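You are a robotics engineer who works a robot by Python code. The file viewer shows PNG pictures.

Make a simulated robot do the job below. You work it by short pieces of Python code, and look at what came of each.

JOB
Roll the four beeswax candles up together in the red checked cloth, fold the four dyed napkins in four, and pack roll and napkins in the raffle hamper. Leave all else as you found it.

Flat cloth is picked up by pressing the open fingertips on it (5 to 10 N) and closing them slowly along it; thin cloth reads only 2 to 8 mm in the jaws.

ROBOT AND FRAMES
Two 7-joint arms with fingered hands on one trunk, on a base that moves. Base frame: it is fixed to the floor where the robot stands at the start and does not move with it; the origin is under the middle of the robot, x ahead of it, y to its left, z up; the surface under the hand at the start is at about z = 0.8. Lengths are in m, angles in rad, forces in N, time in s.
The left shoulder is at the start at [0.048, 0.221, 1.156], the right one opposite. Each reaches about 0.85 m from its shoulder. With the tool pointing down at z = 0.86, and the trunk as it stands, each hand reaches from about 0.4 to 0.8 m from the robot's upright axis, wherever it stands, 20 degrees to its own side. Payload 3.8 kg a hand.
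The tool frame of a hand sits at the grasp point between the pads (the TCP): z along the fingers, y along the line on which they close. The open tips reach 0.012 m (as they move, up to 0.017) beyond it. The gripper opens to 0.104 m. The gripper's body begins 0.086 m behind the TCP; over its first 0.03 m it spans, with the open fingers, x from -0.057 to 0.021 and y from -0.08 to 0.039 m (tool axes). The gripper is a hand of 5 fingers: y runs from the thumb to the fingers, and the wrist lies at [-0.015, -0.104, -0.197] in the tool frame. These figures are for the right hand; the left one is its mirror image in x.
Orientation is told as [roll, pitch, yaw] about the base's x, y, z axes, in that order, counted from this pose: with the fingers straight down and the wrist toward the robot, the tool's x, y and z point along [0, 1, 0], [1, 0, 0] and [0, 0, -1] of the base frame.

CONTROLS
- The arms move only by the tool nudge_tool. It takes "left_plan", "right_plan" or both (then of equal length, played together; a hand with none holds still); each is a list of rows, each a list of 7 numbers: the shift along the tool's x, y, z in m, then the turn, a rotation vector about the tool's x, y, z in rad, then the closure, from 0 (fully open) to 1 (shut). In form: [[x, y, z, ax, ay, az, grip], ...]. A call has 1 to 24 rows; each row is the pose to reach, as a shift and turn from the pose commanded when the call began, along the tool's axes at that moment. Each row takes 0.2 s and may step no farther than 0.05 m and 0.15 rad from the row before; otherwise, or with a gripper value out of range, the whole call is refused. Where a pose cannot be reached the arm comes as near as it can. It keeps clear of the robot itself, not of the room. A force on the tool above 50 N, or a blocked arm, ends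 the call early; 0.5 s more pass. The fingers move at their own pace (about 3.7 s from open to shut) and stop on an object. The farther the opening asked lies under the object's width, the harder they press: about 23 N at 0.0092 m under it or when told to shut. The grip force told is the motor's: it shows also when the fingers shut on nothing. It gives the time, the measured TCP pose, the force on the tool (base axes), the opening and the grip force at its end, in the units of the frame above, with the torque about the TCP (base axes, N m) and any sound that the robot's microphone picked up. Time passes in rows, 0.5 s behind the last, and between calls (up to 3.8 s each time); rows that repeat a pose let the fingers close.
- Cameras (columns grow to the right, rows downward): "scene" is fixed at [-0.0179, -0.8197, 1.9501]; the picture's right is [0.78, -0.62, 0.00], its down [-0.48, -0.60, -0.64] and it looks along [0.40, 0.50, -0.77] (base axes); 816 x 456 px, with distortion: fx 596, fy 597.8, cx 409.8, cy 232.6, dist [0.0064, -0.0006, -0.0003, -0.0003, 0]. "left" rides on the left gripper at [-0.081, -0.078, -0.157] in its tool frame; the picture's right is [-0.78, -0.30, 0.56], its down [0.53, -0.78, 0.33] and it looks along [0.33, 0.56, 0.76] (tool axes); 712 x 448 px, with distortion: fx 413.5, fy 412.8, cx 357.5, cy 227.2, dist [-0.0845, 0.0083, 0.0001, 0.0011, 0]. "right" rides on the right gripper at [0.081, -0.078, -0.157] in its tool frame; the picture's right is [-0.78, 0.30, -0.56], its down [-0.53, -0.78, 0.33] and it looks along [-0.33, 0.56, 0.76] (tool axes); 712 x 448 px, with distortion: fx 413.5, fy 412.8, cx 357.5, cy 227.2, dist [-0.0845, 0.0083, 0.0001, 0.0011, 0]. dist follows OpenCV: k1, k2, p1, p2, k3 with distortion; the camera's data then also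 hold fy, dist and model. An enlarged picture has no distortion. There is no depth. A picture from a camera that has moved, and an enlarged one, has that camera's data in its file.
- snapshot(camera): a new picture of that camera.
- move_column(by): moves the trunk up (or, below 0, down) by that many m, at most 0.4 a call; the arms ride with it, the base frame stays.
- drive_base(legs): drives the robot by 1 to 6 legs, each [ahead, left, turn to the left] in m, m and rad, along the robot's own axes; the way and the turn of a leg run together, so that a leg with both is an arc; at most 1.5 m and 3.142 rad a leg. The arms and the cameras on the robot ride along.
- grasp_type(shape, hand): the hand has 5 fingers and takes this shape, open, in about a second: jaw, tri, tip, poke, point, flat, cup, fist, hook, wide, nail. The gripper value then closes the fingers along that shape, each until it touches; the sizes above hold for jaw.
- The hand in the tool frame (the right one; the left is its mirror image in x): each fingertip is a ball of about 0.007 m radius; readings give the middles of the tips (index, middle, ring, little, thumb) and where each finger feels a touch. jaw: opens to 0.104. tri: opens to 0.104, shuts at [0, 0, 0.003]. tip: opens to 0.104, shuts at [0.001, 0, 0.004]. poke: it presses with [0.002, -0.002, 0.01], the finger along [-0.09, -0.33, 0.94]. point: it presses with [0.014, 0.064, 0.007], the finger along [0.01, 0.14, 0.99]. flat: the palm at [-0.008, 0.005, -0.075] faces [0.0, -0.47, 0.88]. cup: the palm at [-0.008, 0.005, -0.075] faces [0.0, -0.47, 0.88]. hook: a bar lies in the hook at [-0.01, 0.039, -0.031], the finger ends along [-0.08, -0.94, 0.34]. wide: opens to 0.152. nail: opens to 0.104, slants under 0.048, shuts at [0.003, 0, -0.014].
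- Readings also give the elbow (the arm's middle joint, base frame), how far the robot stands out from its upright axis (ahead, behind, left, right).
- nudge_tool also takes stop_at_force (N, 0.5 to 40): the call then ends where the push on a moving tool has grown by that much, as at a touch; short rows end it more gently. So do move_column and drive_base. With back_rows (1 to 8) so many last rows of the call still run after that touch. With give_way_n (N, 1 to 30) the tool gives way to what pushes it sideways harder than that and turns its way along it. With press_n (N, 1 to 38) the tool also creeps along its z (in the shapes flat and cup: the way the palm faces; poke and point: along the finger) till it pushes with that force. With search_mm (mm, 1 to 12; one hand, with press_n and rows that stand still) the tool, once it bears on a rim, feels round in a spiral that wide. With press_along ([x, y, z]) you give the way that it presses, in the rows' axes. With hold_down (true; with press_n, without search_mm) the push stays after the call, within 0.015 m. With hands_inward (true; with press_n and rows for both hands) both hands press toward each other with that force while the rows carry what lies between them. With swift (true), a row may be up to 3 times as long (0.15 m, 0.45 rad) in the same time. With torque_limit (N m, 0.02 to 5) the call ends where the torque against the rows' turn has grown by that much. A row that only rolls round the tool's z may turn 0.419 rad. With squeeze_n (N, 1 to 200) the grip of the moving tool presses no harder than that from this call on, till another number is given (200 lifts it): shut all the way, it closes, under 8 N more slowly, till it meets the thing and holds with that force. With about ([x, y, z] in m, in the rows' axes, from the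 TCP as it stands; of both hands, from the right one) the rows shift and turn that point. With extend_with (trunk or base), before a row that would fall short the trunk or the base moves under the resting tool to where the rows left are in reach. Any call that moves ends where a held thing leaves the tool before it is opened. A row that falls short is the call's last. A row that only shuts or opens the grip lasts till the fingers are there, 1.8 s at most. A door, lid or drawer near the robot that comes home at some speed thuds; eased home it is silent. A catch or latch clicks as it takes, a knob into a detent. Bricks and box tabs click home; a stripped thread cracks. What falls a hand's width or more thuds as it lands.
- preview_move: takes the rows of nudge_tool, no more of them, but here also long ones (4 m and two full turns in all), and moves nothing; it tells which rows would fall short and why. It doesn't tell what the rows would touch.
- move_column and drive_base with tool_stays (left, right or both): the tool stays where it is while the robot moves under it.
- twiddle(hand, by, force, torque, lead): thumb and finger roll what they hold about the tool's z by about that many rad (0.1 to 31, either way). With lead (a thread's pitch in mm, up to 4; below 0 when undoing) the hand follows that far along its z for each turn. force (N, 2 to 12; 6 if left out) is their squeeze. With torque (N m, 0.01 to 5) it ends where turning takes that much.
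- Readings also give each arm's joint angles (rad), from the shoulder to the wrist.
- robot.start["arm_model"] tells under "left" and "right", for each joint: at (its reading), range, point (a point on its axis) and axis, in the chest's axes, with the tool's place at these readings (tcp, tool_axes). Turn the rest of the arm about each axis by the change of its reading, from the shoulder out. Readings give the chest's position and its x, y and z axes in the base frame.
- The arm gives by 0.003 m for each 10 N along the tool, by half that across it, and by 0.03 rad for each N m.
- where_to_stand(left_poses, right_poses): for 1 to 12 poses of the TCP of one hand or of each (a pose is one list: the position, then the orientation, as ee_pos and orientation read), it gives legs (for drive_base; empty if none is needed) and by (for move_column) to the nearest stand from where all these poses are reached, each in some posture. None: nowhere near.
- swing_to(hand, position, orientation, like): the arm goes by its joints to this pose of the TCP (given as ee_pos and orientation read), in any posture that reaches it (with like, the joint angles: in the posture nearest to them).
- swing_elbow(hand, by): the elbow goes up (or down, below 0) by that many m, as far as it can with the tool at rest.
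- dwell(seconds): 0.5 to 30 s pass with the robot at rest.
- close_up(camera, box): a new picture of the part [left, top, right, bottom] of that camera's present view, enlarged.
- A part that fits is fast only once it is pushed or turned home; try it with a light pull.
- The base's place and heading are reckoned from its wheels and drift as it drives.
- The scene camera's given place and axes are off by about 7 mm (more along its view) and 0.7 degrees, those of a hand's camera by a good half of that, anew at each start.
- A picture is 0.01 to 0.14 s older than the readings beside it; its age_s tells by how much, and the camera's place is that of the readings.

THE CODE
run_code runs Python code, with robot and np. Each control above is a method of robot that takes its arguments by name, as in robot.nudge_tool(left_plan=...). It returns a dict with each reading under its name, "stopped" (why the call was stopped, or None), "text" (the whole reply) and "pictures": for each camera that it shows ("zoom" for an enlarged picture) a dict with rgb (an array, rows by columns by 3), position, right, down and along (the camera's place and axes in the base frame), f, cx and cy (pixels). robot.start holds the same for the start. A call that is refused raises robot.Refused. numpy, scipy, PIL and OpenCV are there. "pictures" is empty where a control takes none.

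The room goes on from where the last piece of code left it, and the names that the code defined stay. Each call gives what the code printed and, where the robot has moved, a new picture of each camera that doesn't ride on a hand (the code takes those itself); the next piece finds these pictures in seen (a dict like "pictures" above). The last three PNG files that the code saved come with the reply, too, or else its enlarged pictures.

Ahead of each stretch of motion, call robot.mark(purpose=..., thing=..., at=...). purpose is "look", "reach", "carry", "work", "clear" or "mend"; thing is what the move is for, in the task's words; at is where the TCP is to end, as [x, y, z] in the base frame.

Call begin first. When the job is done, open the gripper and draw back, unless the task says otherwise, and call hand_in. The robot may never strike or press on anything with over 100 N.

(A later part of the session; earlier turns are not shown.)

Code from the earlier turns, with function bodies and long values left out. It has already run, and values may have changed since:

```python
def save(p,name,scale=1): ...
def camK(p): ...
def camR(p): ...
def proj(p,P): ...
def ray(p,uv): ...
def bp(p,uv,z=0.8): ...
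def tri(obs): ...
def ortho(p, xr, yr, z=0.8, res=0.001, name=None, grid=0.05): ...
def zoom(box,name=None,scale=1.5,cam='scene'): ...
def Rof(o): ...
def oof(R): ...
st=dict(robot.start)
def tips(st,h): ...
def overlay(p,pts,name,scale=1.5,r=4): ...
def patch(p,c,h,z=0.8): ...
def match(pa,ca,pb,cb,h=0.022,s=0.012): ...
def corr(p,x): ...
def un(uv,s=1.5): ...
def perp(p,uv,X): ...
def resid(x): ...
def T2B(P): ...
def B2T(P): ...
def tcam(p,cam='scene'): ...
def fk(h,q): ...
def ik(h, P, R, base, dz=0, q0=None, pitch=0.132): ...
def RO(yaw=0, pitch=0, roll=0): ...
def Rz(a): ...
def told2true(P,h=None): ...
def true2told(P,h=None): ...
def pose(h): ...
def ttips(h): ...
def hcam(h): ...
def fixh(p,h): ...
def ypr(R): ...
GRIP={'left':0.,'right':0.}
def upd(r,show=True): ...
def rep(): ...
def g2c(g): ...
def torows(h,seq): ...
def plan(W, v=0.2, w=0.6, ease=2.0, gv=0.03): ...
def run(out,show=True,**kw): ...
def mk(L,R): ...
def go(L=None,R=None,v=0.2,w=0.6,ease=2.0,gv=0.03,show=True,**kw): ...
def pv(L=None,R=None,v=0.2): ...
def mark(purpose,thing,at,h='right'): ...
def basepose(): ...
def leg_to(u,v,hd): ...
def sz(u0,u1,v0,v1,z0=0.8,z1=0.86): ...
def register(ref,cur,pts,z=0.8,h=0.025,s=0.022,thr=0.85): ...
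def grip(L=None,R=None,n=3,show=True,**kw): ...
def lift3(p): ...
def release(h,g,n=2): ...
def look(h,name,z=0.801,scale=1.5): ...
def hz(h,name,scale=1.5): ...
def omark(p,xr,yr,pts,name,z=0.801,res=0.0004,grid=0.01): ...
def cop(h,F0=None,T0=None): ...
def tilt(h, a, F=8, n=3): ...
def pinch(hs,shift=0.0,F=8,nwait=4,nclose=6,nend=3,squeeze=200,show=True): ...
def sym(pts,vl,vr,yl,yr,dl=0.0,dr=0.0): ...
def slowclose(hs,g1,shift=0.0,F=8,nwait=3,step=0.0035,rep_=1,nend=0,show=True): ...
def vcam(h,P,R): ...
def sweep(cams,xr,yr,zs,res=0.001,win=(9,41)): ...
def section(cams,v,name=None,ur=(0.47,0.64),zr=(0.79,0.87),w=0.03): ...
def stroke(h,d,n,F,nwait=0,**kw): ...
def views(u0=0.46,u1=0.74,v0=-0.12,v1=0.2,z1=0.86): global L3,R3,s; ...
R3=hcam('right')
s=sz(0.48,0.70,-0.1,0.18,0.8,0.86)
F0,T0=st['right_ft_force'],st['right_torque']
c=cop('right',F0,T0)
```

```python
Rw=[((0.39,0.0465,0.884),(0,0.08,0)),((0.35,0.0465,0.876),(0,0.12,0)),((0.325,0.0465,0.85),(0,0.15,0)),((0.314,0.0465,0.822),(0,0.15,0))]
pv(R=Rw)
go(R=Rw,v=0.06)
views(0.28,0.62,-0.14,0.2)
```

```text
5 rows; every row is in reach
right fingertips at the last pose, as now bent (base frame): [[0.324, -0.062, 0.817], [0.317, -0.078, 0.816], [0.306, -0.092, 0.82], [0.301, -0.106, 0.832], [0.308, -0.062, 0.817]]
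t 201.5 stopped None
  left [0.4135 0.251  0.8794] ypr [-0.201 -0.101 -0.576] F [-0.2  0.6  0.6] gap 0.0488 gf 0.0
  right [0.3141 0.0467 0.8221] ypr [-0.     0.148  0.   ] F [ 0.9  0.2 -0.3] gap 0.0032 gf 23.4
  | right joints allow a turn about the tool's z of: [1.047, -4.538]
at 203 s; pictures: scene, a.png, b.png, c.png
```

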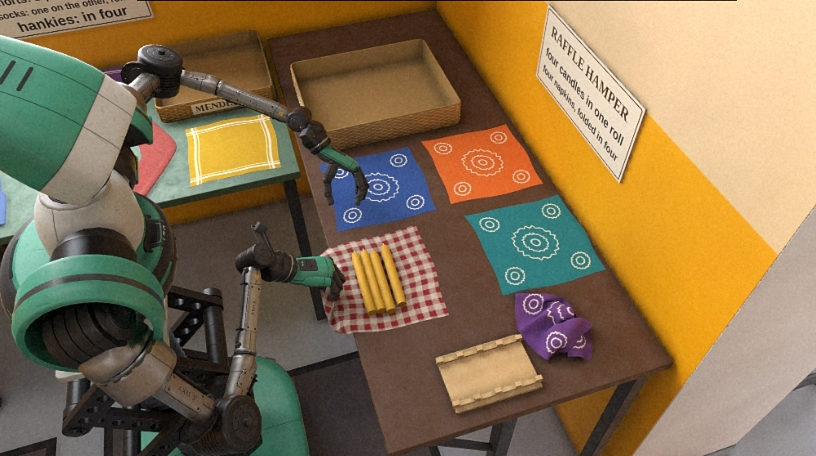

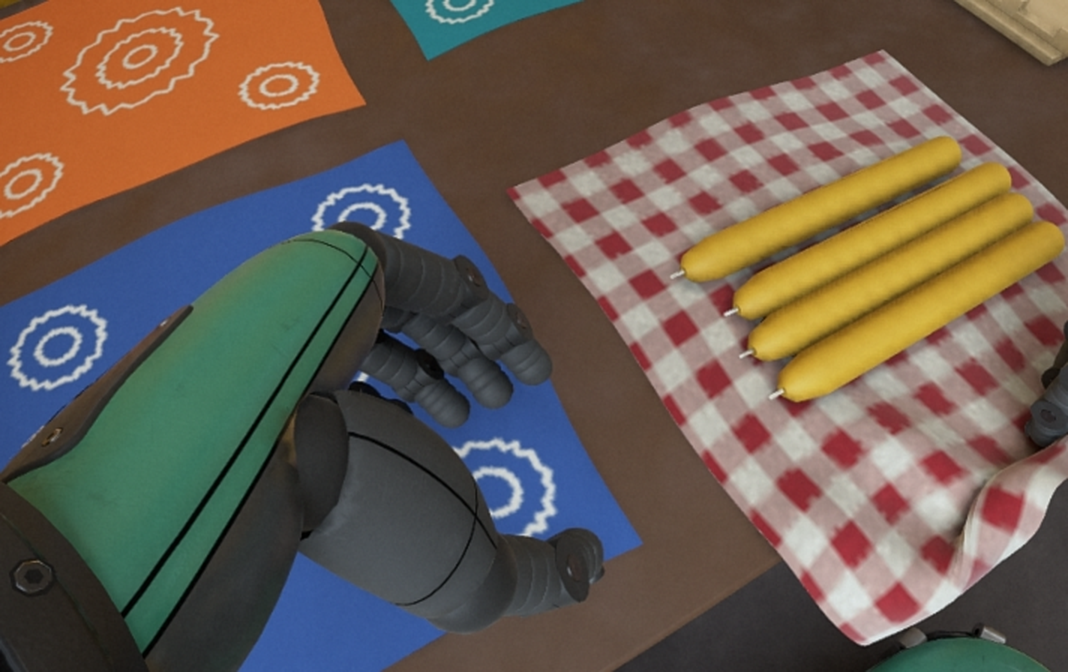

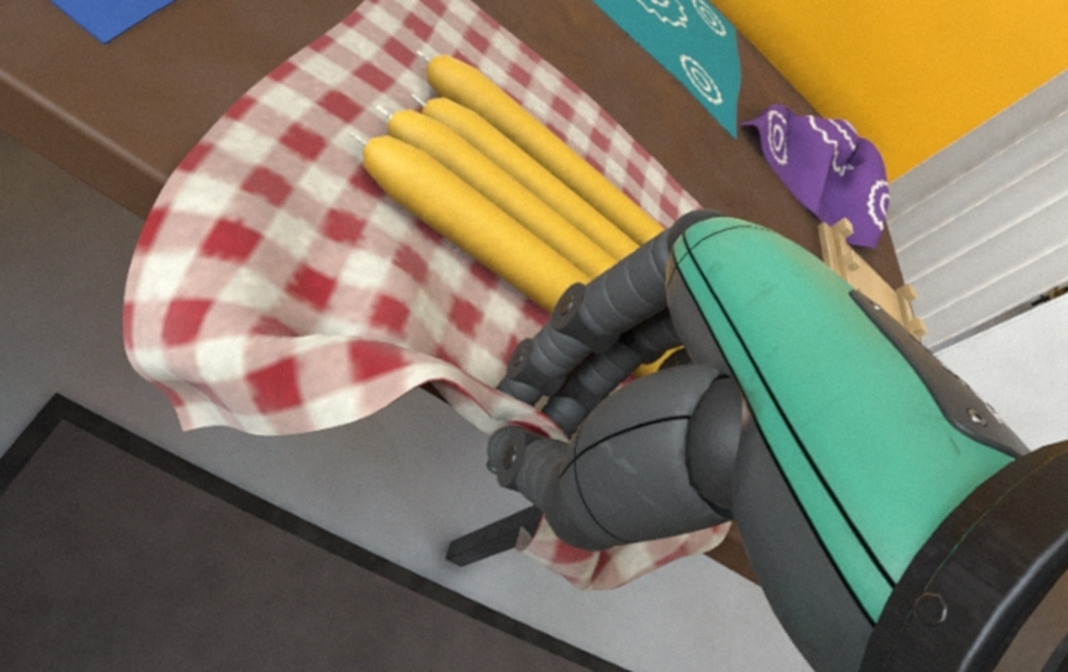

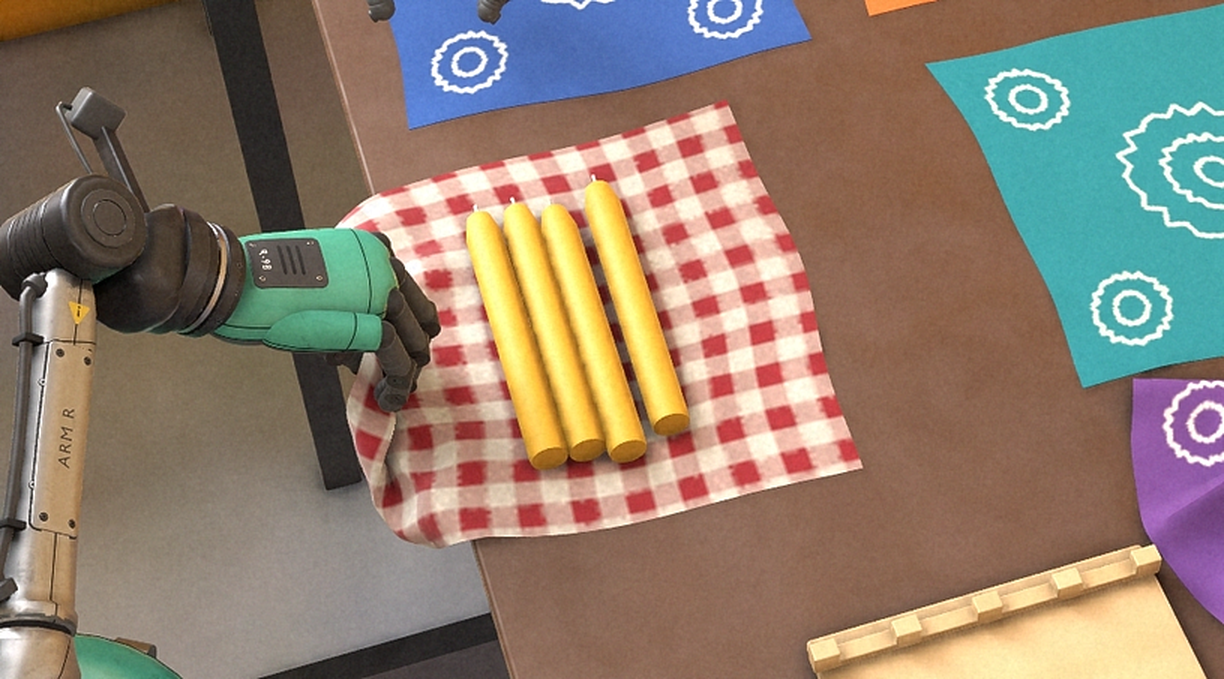

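```python
go(R=[((0.314,0.0465,0.822),None,0.02),((0.325,0.044,0.86),(0,0.08,0),0.027),((0.42,0.04,0.875),(0,0.0,0),0.027),((0.468,0.04,0.853),(0,-0.05,0),0.027)],v=[0.1,0.1,0.16,0.12],gv=0.026)
views(0.28,0.62,-0.14,0.2)
ortho(R3,(0.32,0.62),(-0.12,0.22),z=0.8115,res=0.0004,name='b.png',grid=0.02)
ortho(s,(0.32,0.62),(-0.12,0.22),z=0.8115,res=0.0004,name='d.png',grid=0.02)
```

```text
t 206.5 stopped None
  left [0.4133 0.2509 0.8796] ypr [-0.201 -0.099 -0.576] F [-0.3  0.4  0.7] gap 0.0488 gf 0.1
  right [0.4676 0.0403 0.853 ] ypr [ 0.002 -0.047 -0.002] F [-0.4  0.3 -0.3] gap 0.0253 gf 0.0
  | right joints allow a turn about the tool's z of: [1.222, -2.094]
at 206 s; pictures: scene, c.png, b.png, d.png
```

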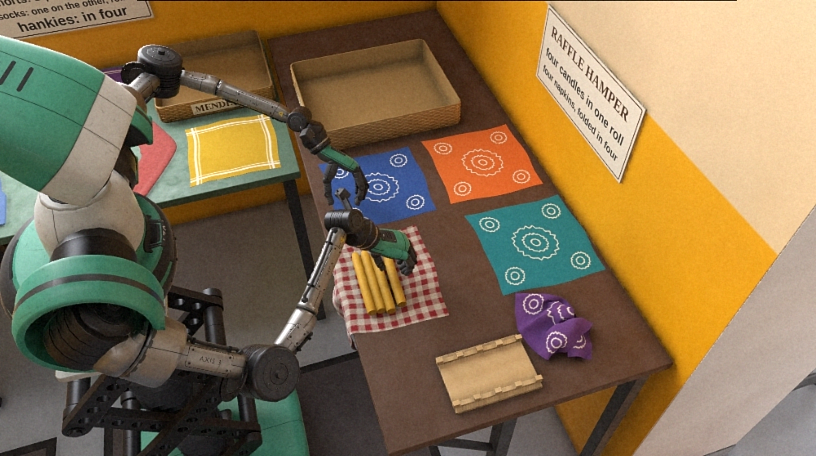

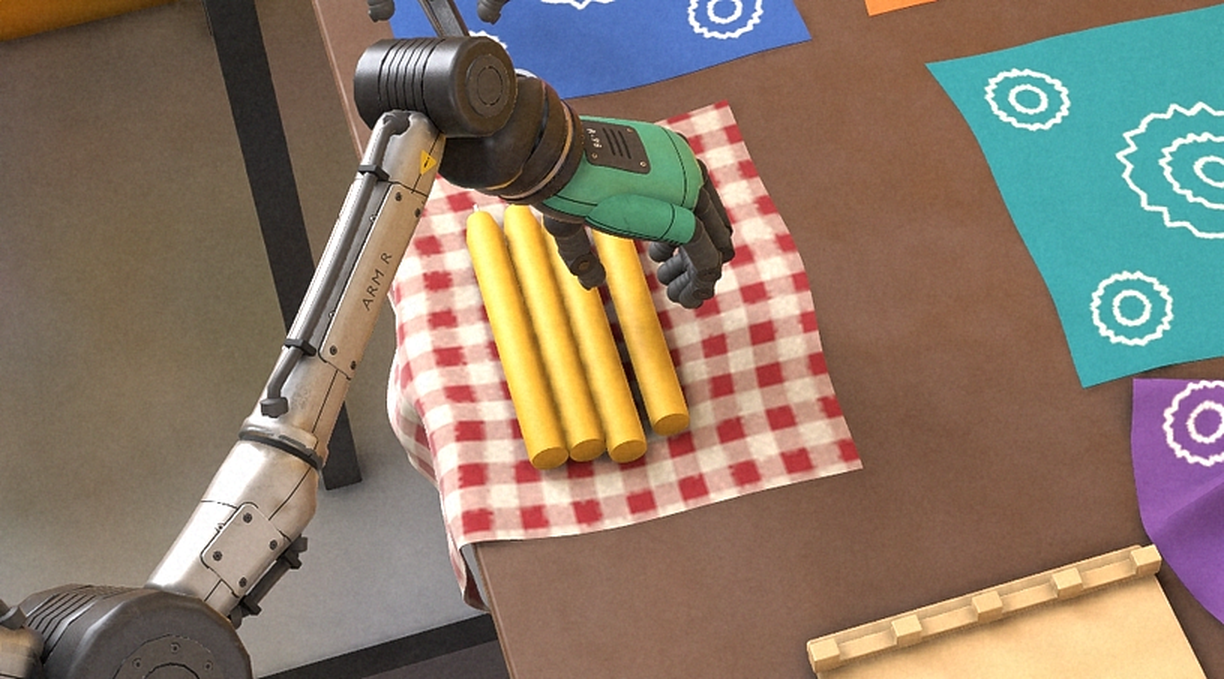

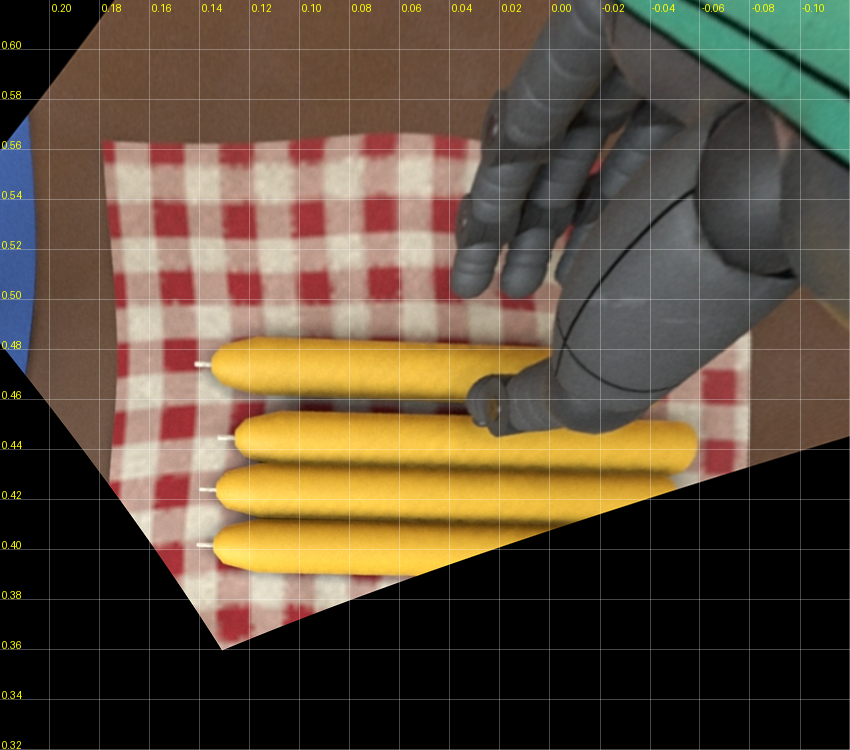

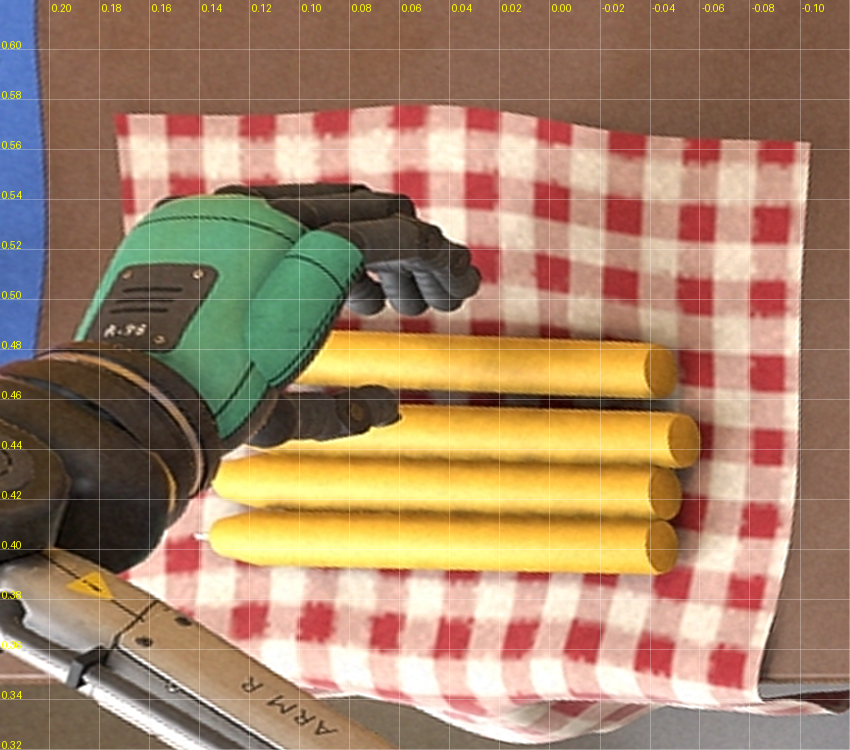

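```python
mark('mend','beeswax candle',(0.483,0.05,0.814))
r=go(R=[((0.477,0.049,0.834),(-0.02,-0.09,0)),((0.479,0.049,0.824),(-0.02,-0.1,0)),((0.483,0.049,0.8142),(-0.02,-0.1,0))],v=[0.06,0.02,0.02])
if abs(st['right_ft_force'][2])<4: grip(R=0.0,n=1,squeeze_n=9)
hz('right','a.png');save(hcam('left'),'b.png',1.5)
```

```text
t 208.8 stopped None
  left [0.4133 0.2509 0.8796] ypr [-0.201 -0.099 -0.576] F [-0.1  0.4  0.9] gap 0.0488 gf 0.0
  right [0.4835 0.0494 0.8148] ypr [-0.022 -0.096  0.005] F [-0.5  0.1 -0.2] gap 0.0255 gf 0.0
  | right joints allow a turn about the tool's z of: [1.047, -1.571]
t 210.1 stopped None
  left [0.4133 0.251  0.8795] ypr [-0.201 -0.099 -0.576] F [-0.   0.4  0.8] gap 0.0488 gf 0.0
  right [0.4836 0.0495 0.8148] ypr [-0.022 -0.096  0.005] F [-0.3  0.2  0.6] gap 0.0135 gf 8.8
  | left_mean force: [0.05, 0.4, 0.82] | right_mean force: [-0.22, 0.28, 0.18] | right_touch: [[0.0058, 0.0122, 0.0051], [-0.0096, 0.0092, 0.0049], [-0.027, 0.0061, 0.0013], -, [0.0, -0.0107, 0.0025]] | right joints allow a turn about the tool's z of: [1.047, -1.571]
at 210 s; pictures: scene, a.png, b.png
```

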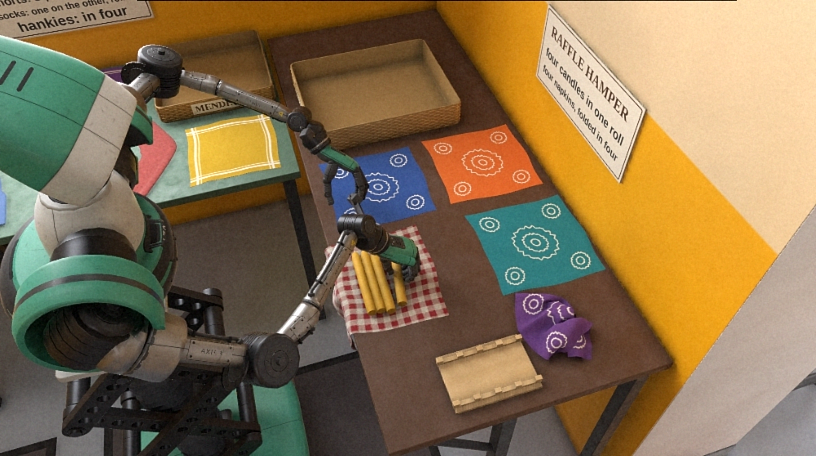

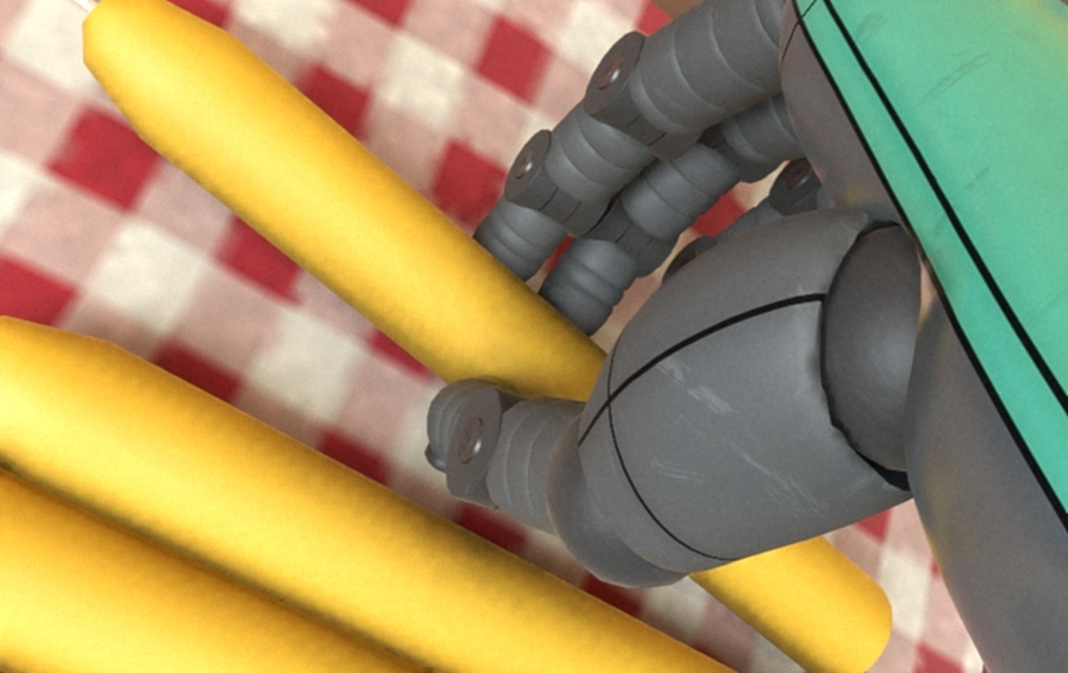

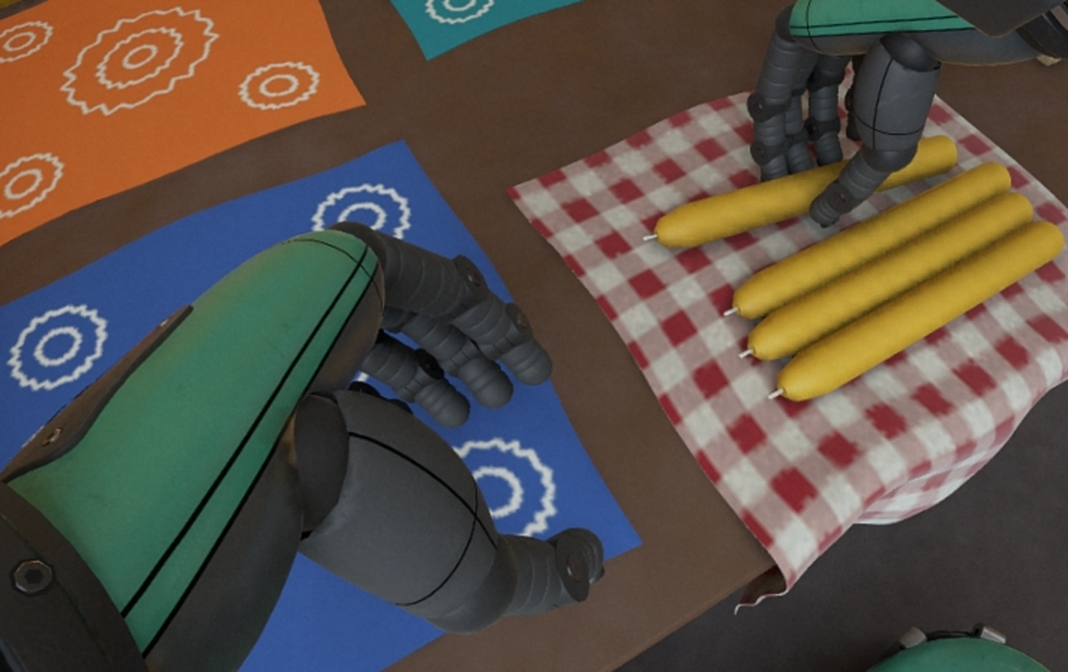

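```python
L3=hcam('left')
a=bp(L3,un((645,239)),0.8115);b=bp(L3,un((945,152)),0.8115);c=bp(L3,un((725,315)),0.8115);d=bp(L3,un((997,177)),0.8115)
yD=-np.arctan2(a[0]-b[0],a[1]-b[1]);yC=-np.arctan2(c[0]-d[0],c[1]-d[1]);print(a,b,c,d,yD,yC)
yw=-0.022+(yC-yD)
go(R=[((0.482,0.049,0.835),(0,-0.08,0)),((0.46,0.047,0.85),(yw*0.7,-0.03,0)),((0.4315,0.046,0.844),(yw,0,0))],v=0.05)
views(0.34,0.55,-0.08,0.16)
```

```text
[0.5079 0.1383 0.8115] [ 0.4756 -0.0503  0.8115] [0.4512 0.131  0.8115] [ 0.447  -0.0626  0.8115] -0.16933765301412765 -0.021929068970606362
t 212.3 stopped None
  left [0.4134 0.2509 0.8795] ypr [-0.201 -0.099 -0.576] F [-0.   0.3  0.8] gap 0.0488 gf 0.0
  right [0.431  0.0458 0.8437] ypr [ 0.127 -0.005 -0.002] F [-0.3 -0.1 -0.8] gap 0.0135 gf 8.6
  | right_touch: [[0.0056, 0.0116, 0.005], [-0.0104, 0.009, 0.003], [-0.0271, 0.0066, 0.0025], -, [-0.0015, -0.0109, 0.0032]] | right joints allow a turn about the tool's z of: [1.396, -2.443]
at 212 s; pictures: scene, a.png, b.png, c.png
```

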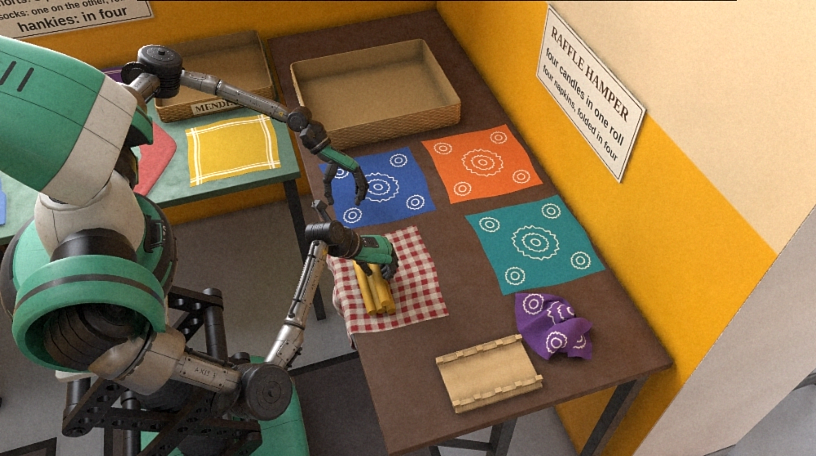

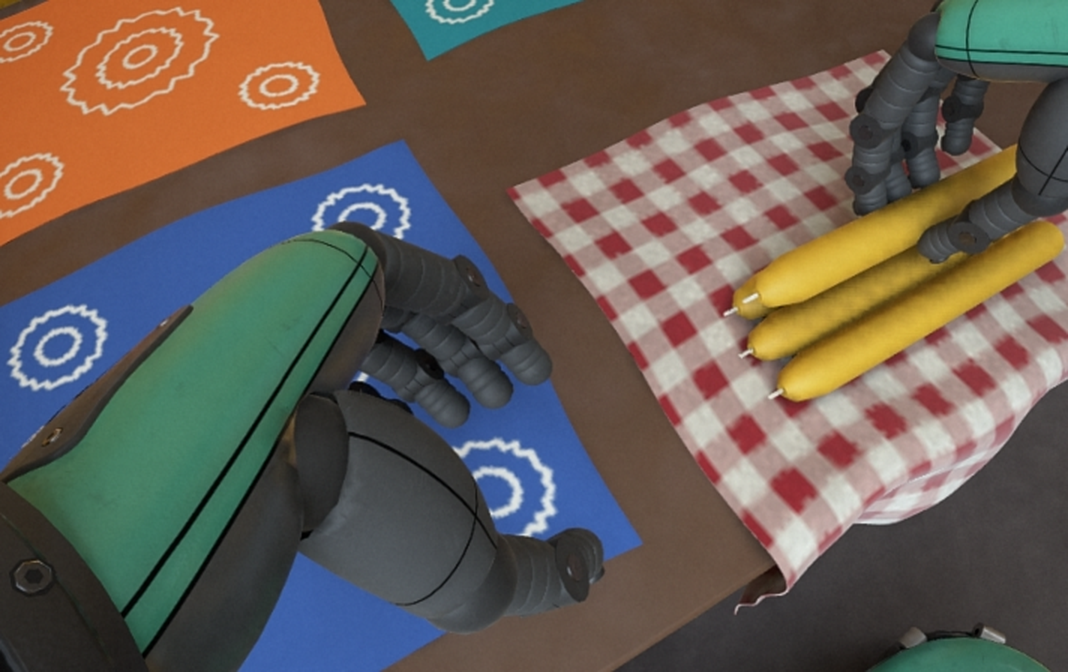

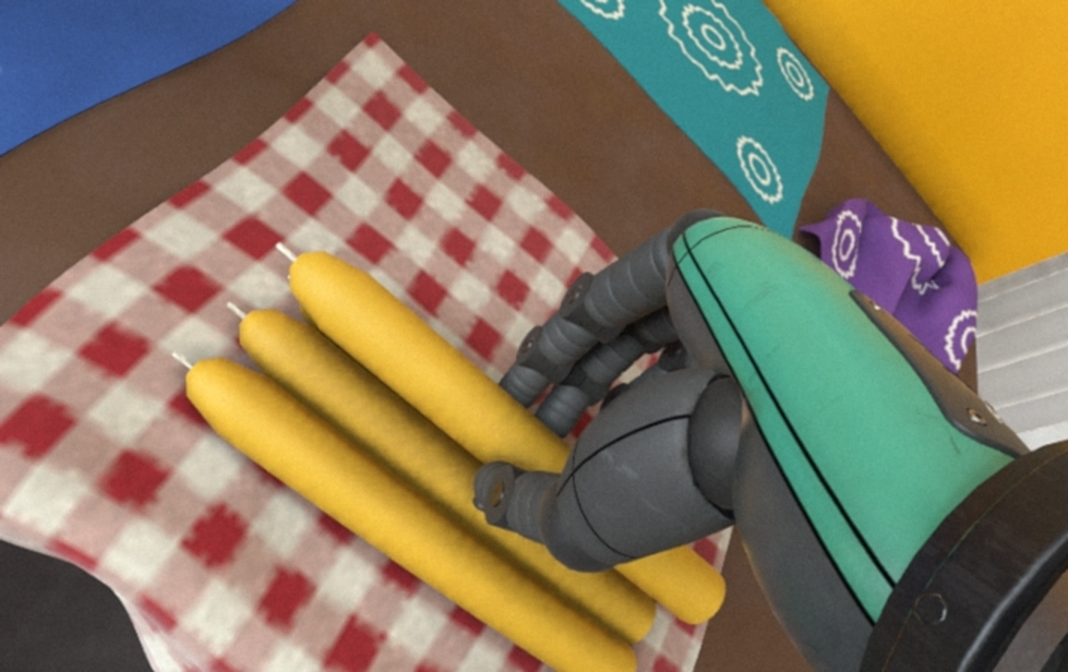

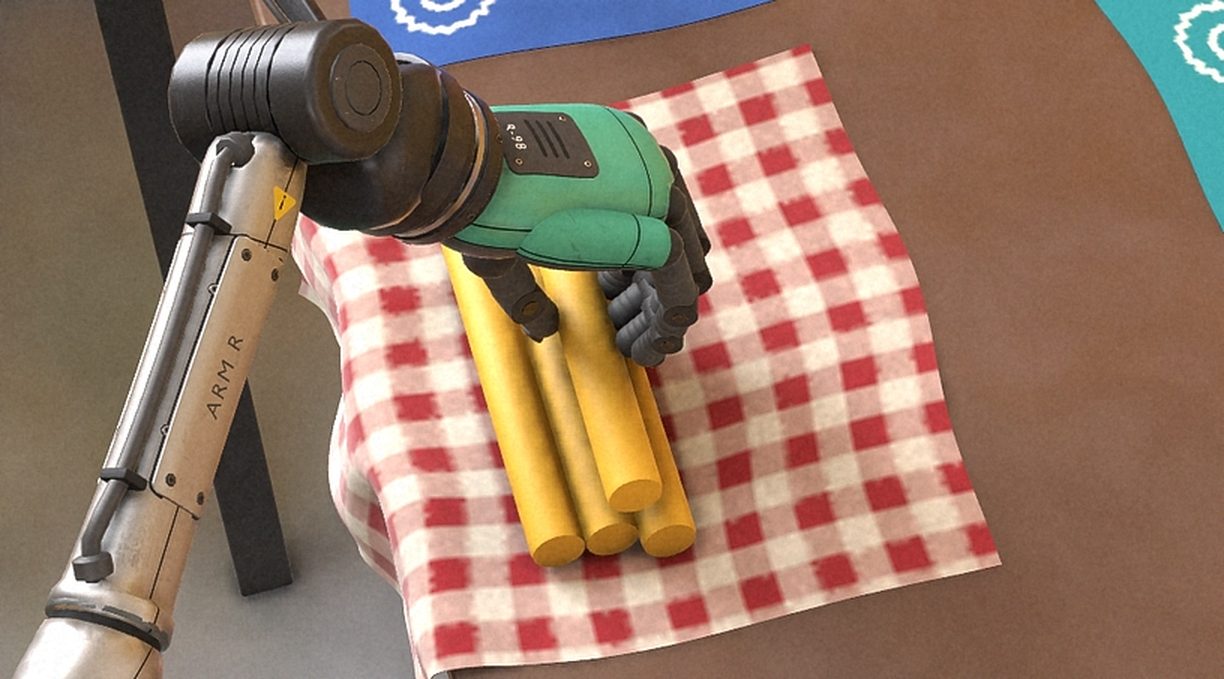

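```python
go(R=[((0.4315,0.046,0.8335),(yw,0,0))],v=0.02,show=False)
release('right',0.028,1)
go(R=[((0.434,0.046,0.858),(0.1,0,0)),((0.49,0.048,0.855),(0.03,0,0)),((0.525,0.05,0.828),(0,0,0)),((0.526,0.05,0.8135),(0,0,0))],v=[0.08,0.12,0.1,0.04],show=False)
mark('mend','red checked cloth',(0.595,0.05,0.812))
stroke('right',(0.062,0,0),10,5,nwait=3)
views(0.28,0.68,-0.14,0.2)
ortho(s,(0.30,0.68),(-0.12,0.22),z=0.801,res=0.0004,name='d.png',grid=0.02)
```

```text
t 220.1 stopped None
  left [0.4128 0.2511 0.8801] ypr [-0.201 -0.099 -0.576] F [-0.1  0.5  0.8] gap 0.0488 gf 0.0
  right [0.5866 0.0498 0.8106] ypr [-0.004 -0.002 -0.002] F [-2.6 -0.5  5.7] gap 0.0285 gf 0.1
  | right joints allow a turn about the tool's z of: [0.349, -0.698]
at 221 s; pictures: scene, b.png, c.png, d.png
```

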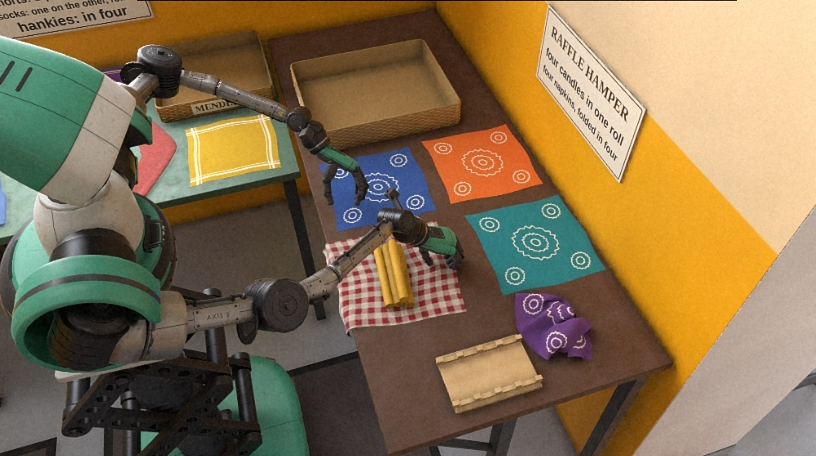

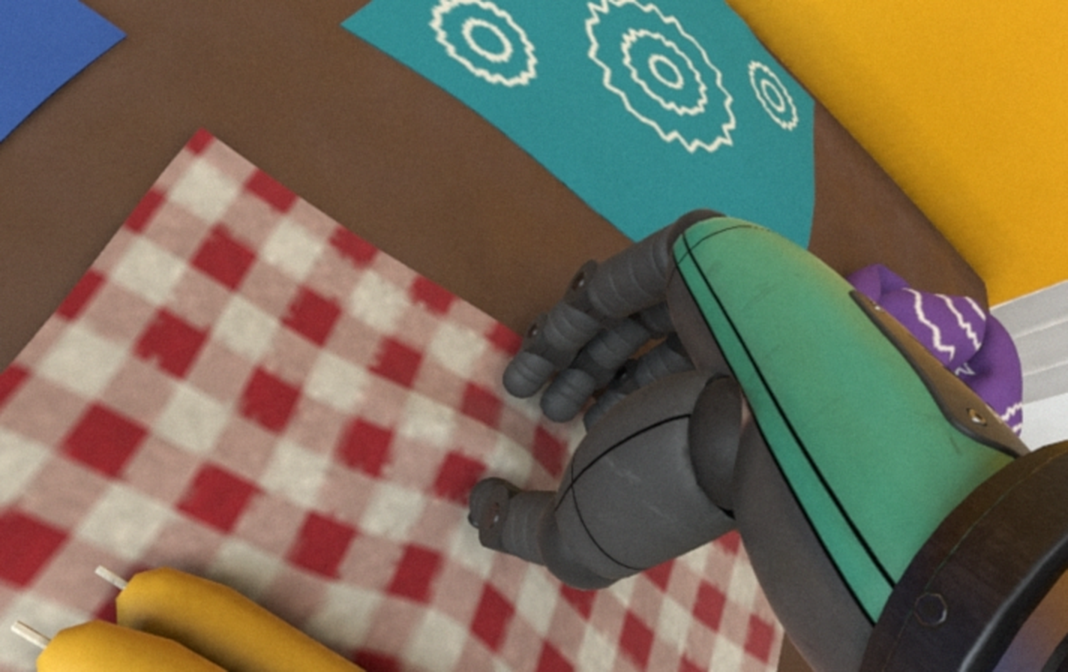

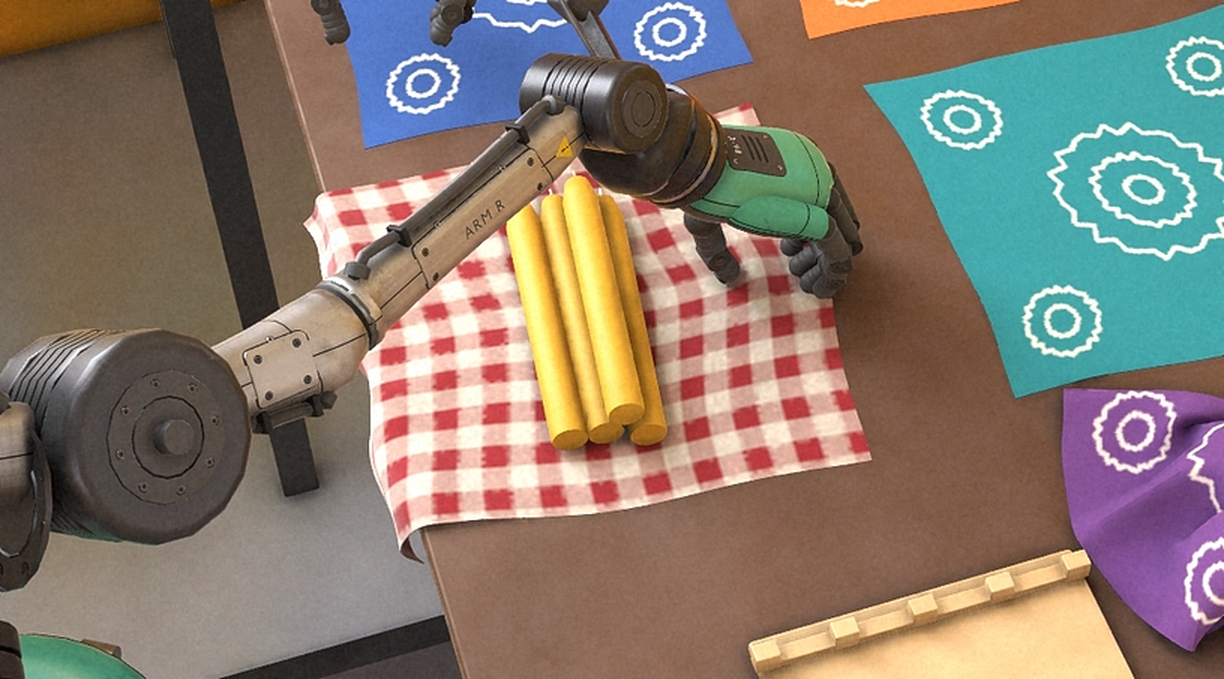

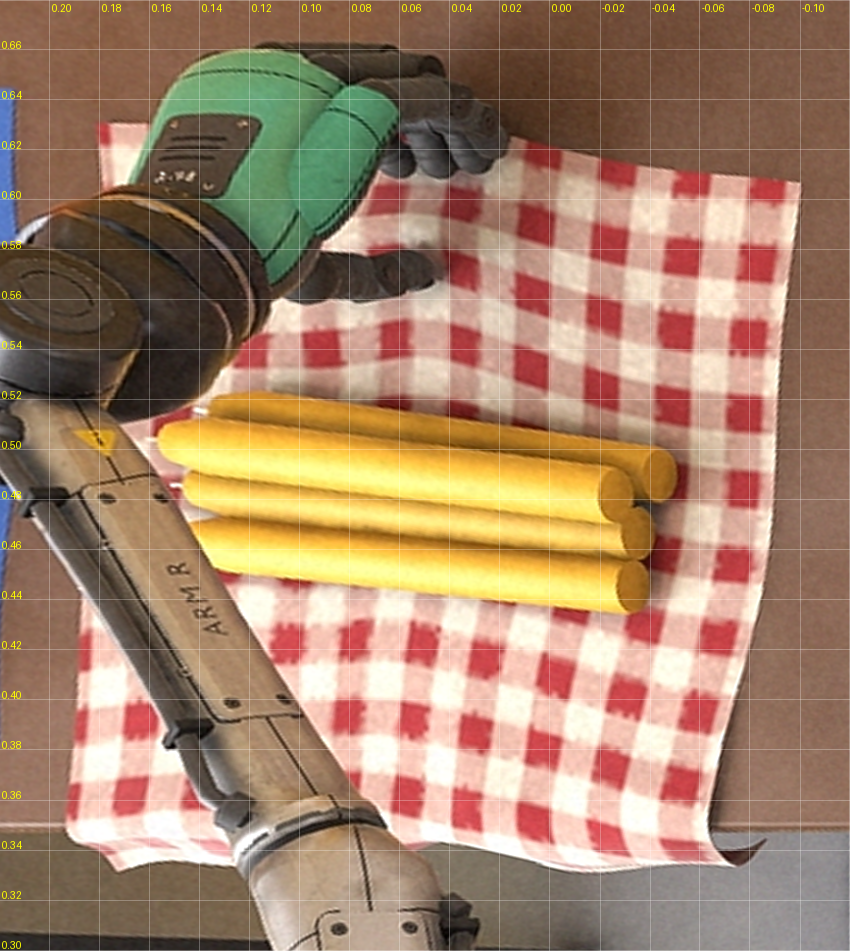

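```python
go(R=[((0.586,0.04,0.826),),((0.56,-0.02,0.83),(0.1,0,0)),((0.552,-0.03,0.8135),(0.1,0,0))],v=[0.05,0.1,0.04],show=False)
stroke('right',(0.04,0,0),8,5,nwait=3)
views(0.28,0.68,-0.14,0.2)
ortho(s,(0.30,0.68),(-0.12,0.22),z=0.801,res=0.0004,name='b.png',grid=0.02)
```

```text
t 226.0 stopped None
  left [0.4131 0.2512 0.8798] ypr [-0.201 -0.099 -0.576] F [-0.1  0.2  0.7] gap 0.0488 gf 0.1
  right [ 0.5924 -0.0299  0.8096] ypr [ 0.103  0.002 -0.003] F [-1.4  0.8  3.4] gap 0.0243 gf 0.7
  | right joints allow a turn about the tool's z of: [0.698, -0.698]
at 226 s; pictures: scene, a.png, c.png, b.png
```

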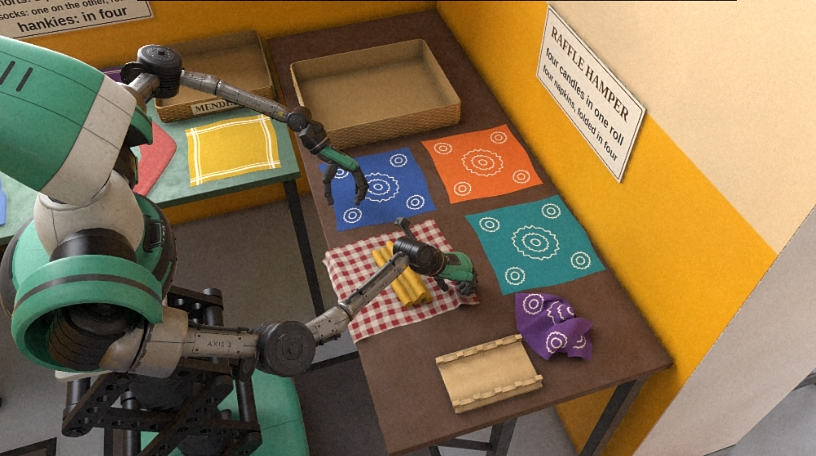

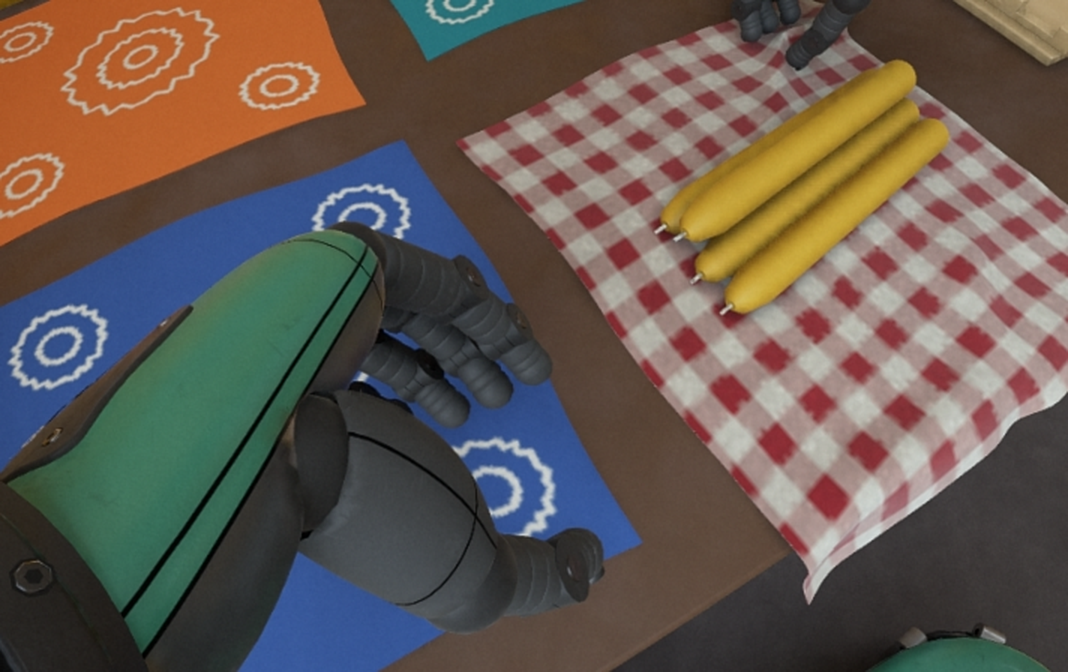

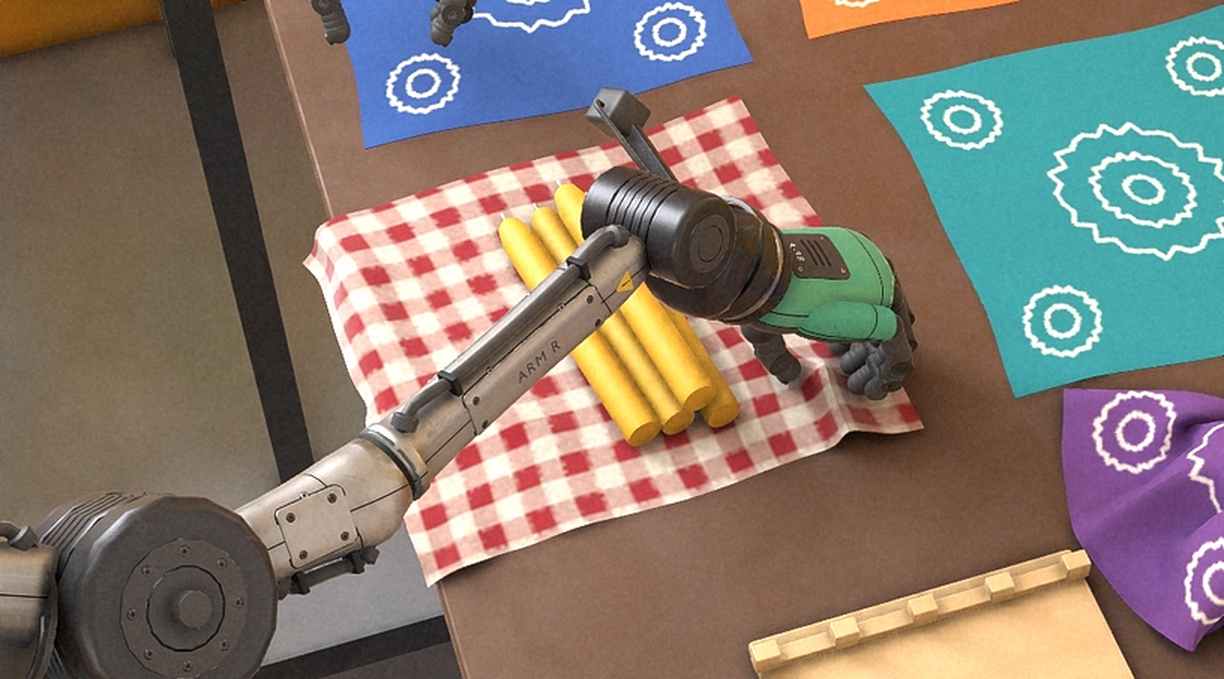

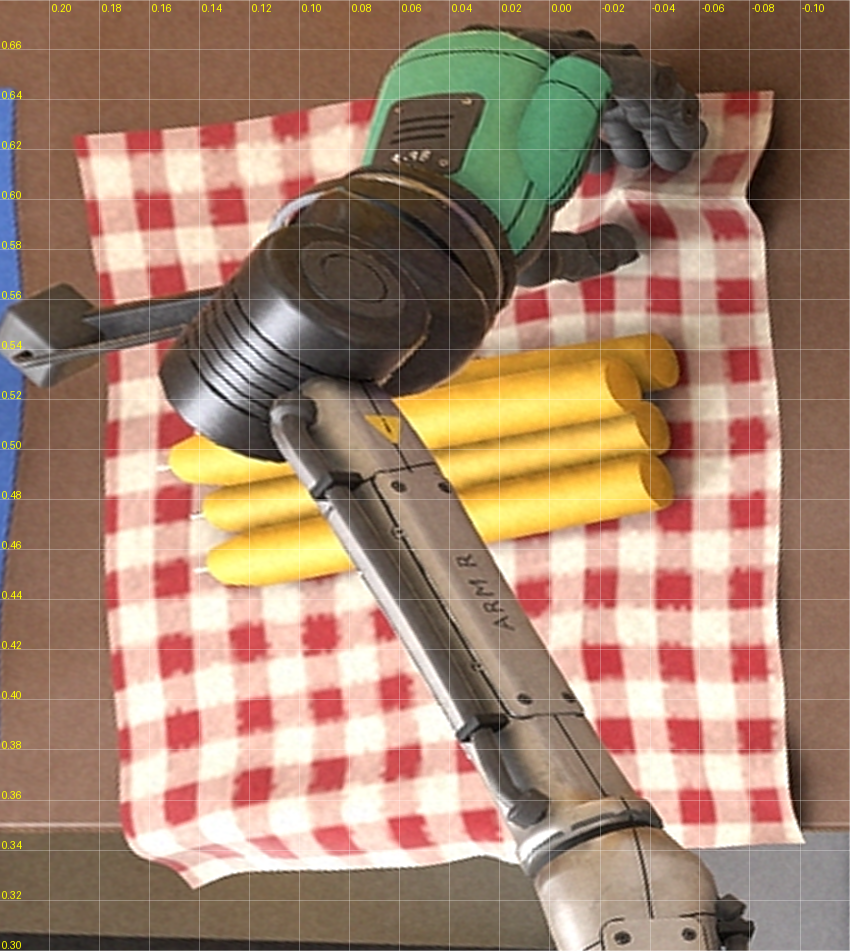

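```python
rep()
import inspect
views(0.28,0.72,-0.2,0.28)
```

```text
t 226.0 stopped None
  left [0.4131 0.2512 0.8798] ypr [-0.201 -0.099 -0.576] F [-0.1  0.2  0.7] gap 0.0488 gf 0.1
  right [ 0.5924 -0.0299  0.8096] ypr [ 0.103  0.002 -0.003] F [-1.4  0.8  3.4] gap 0.0243 gf 0.7
  | right joints allow a turn about the tool's z of: [0.698, -0.698]
at 226 s; pictures: a.png, b.png, c.png
```

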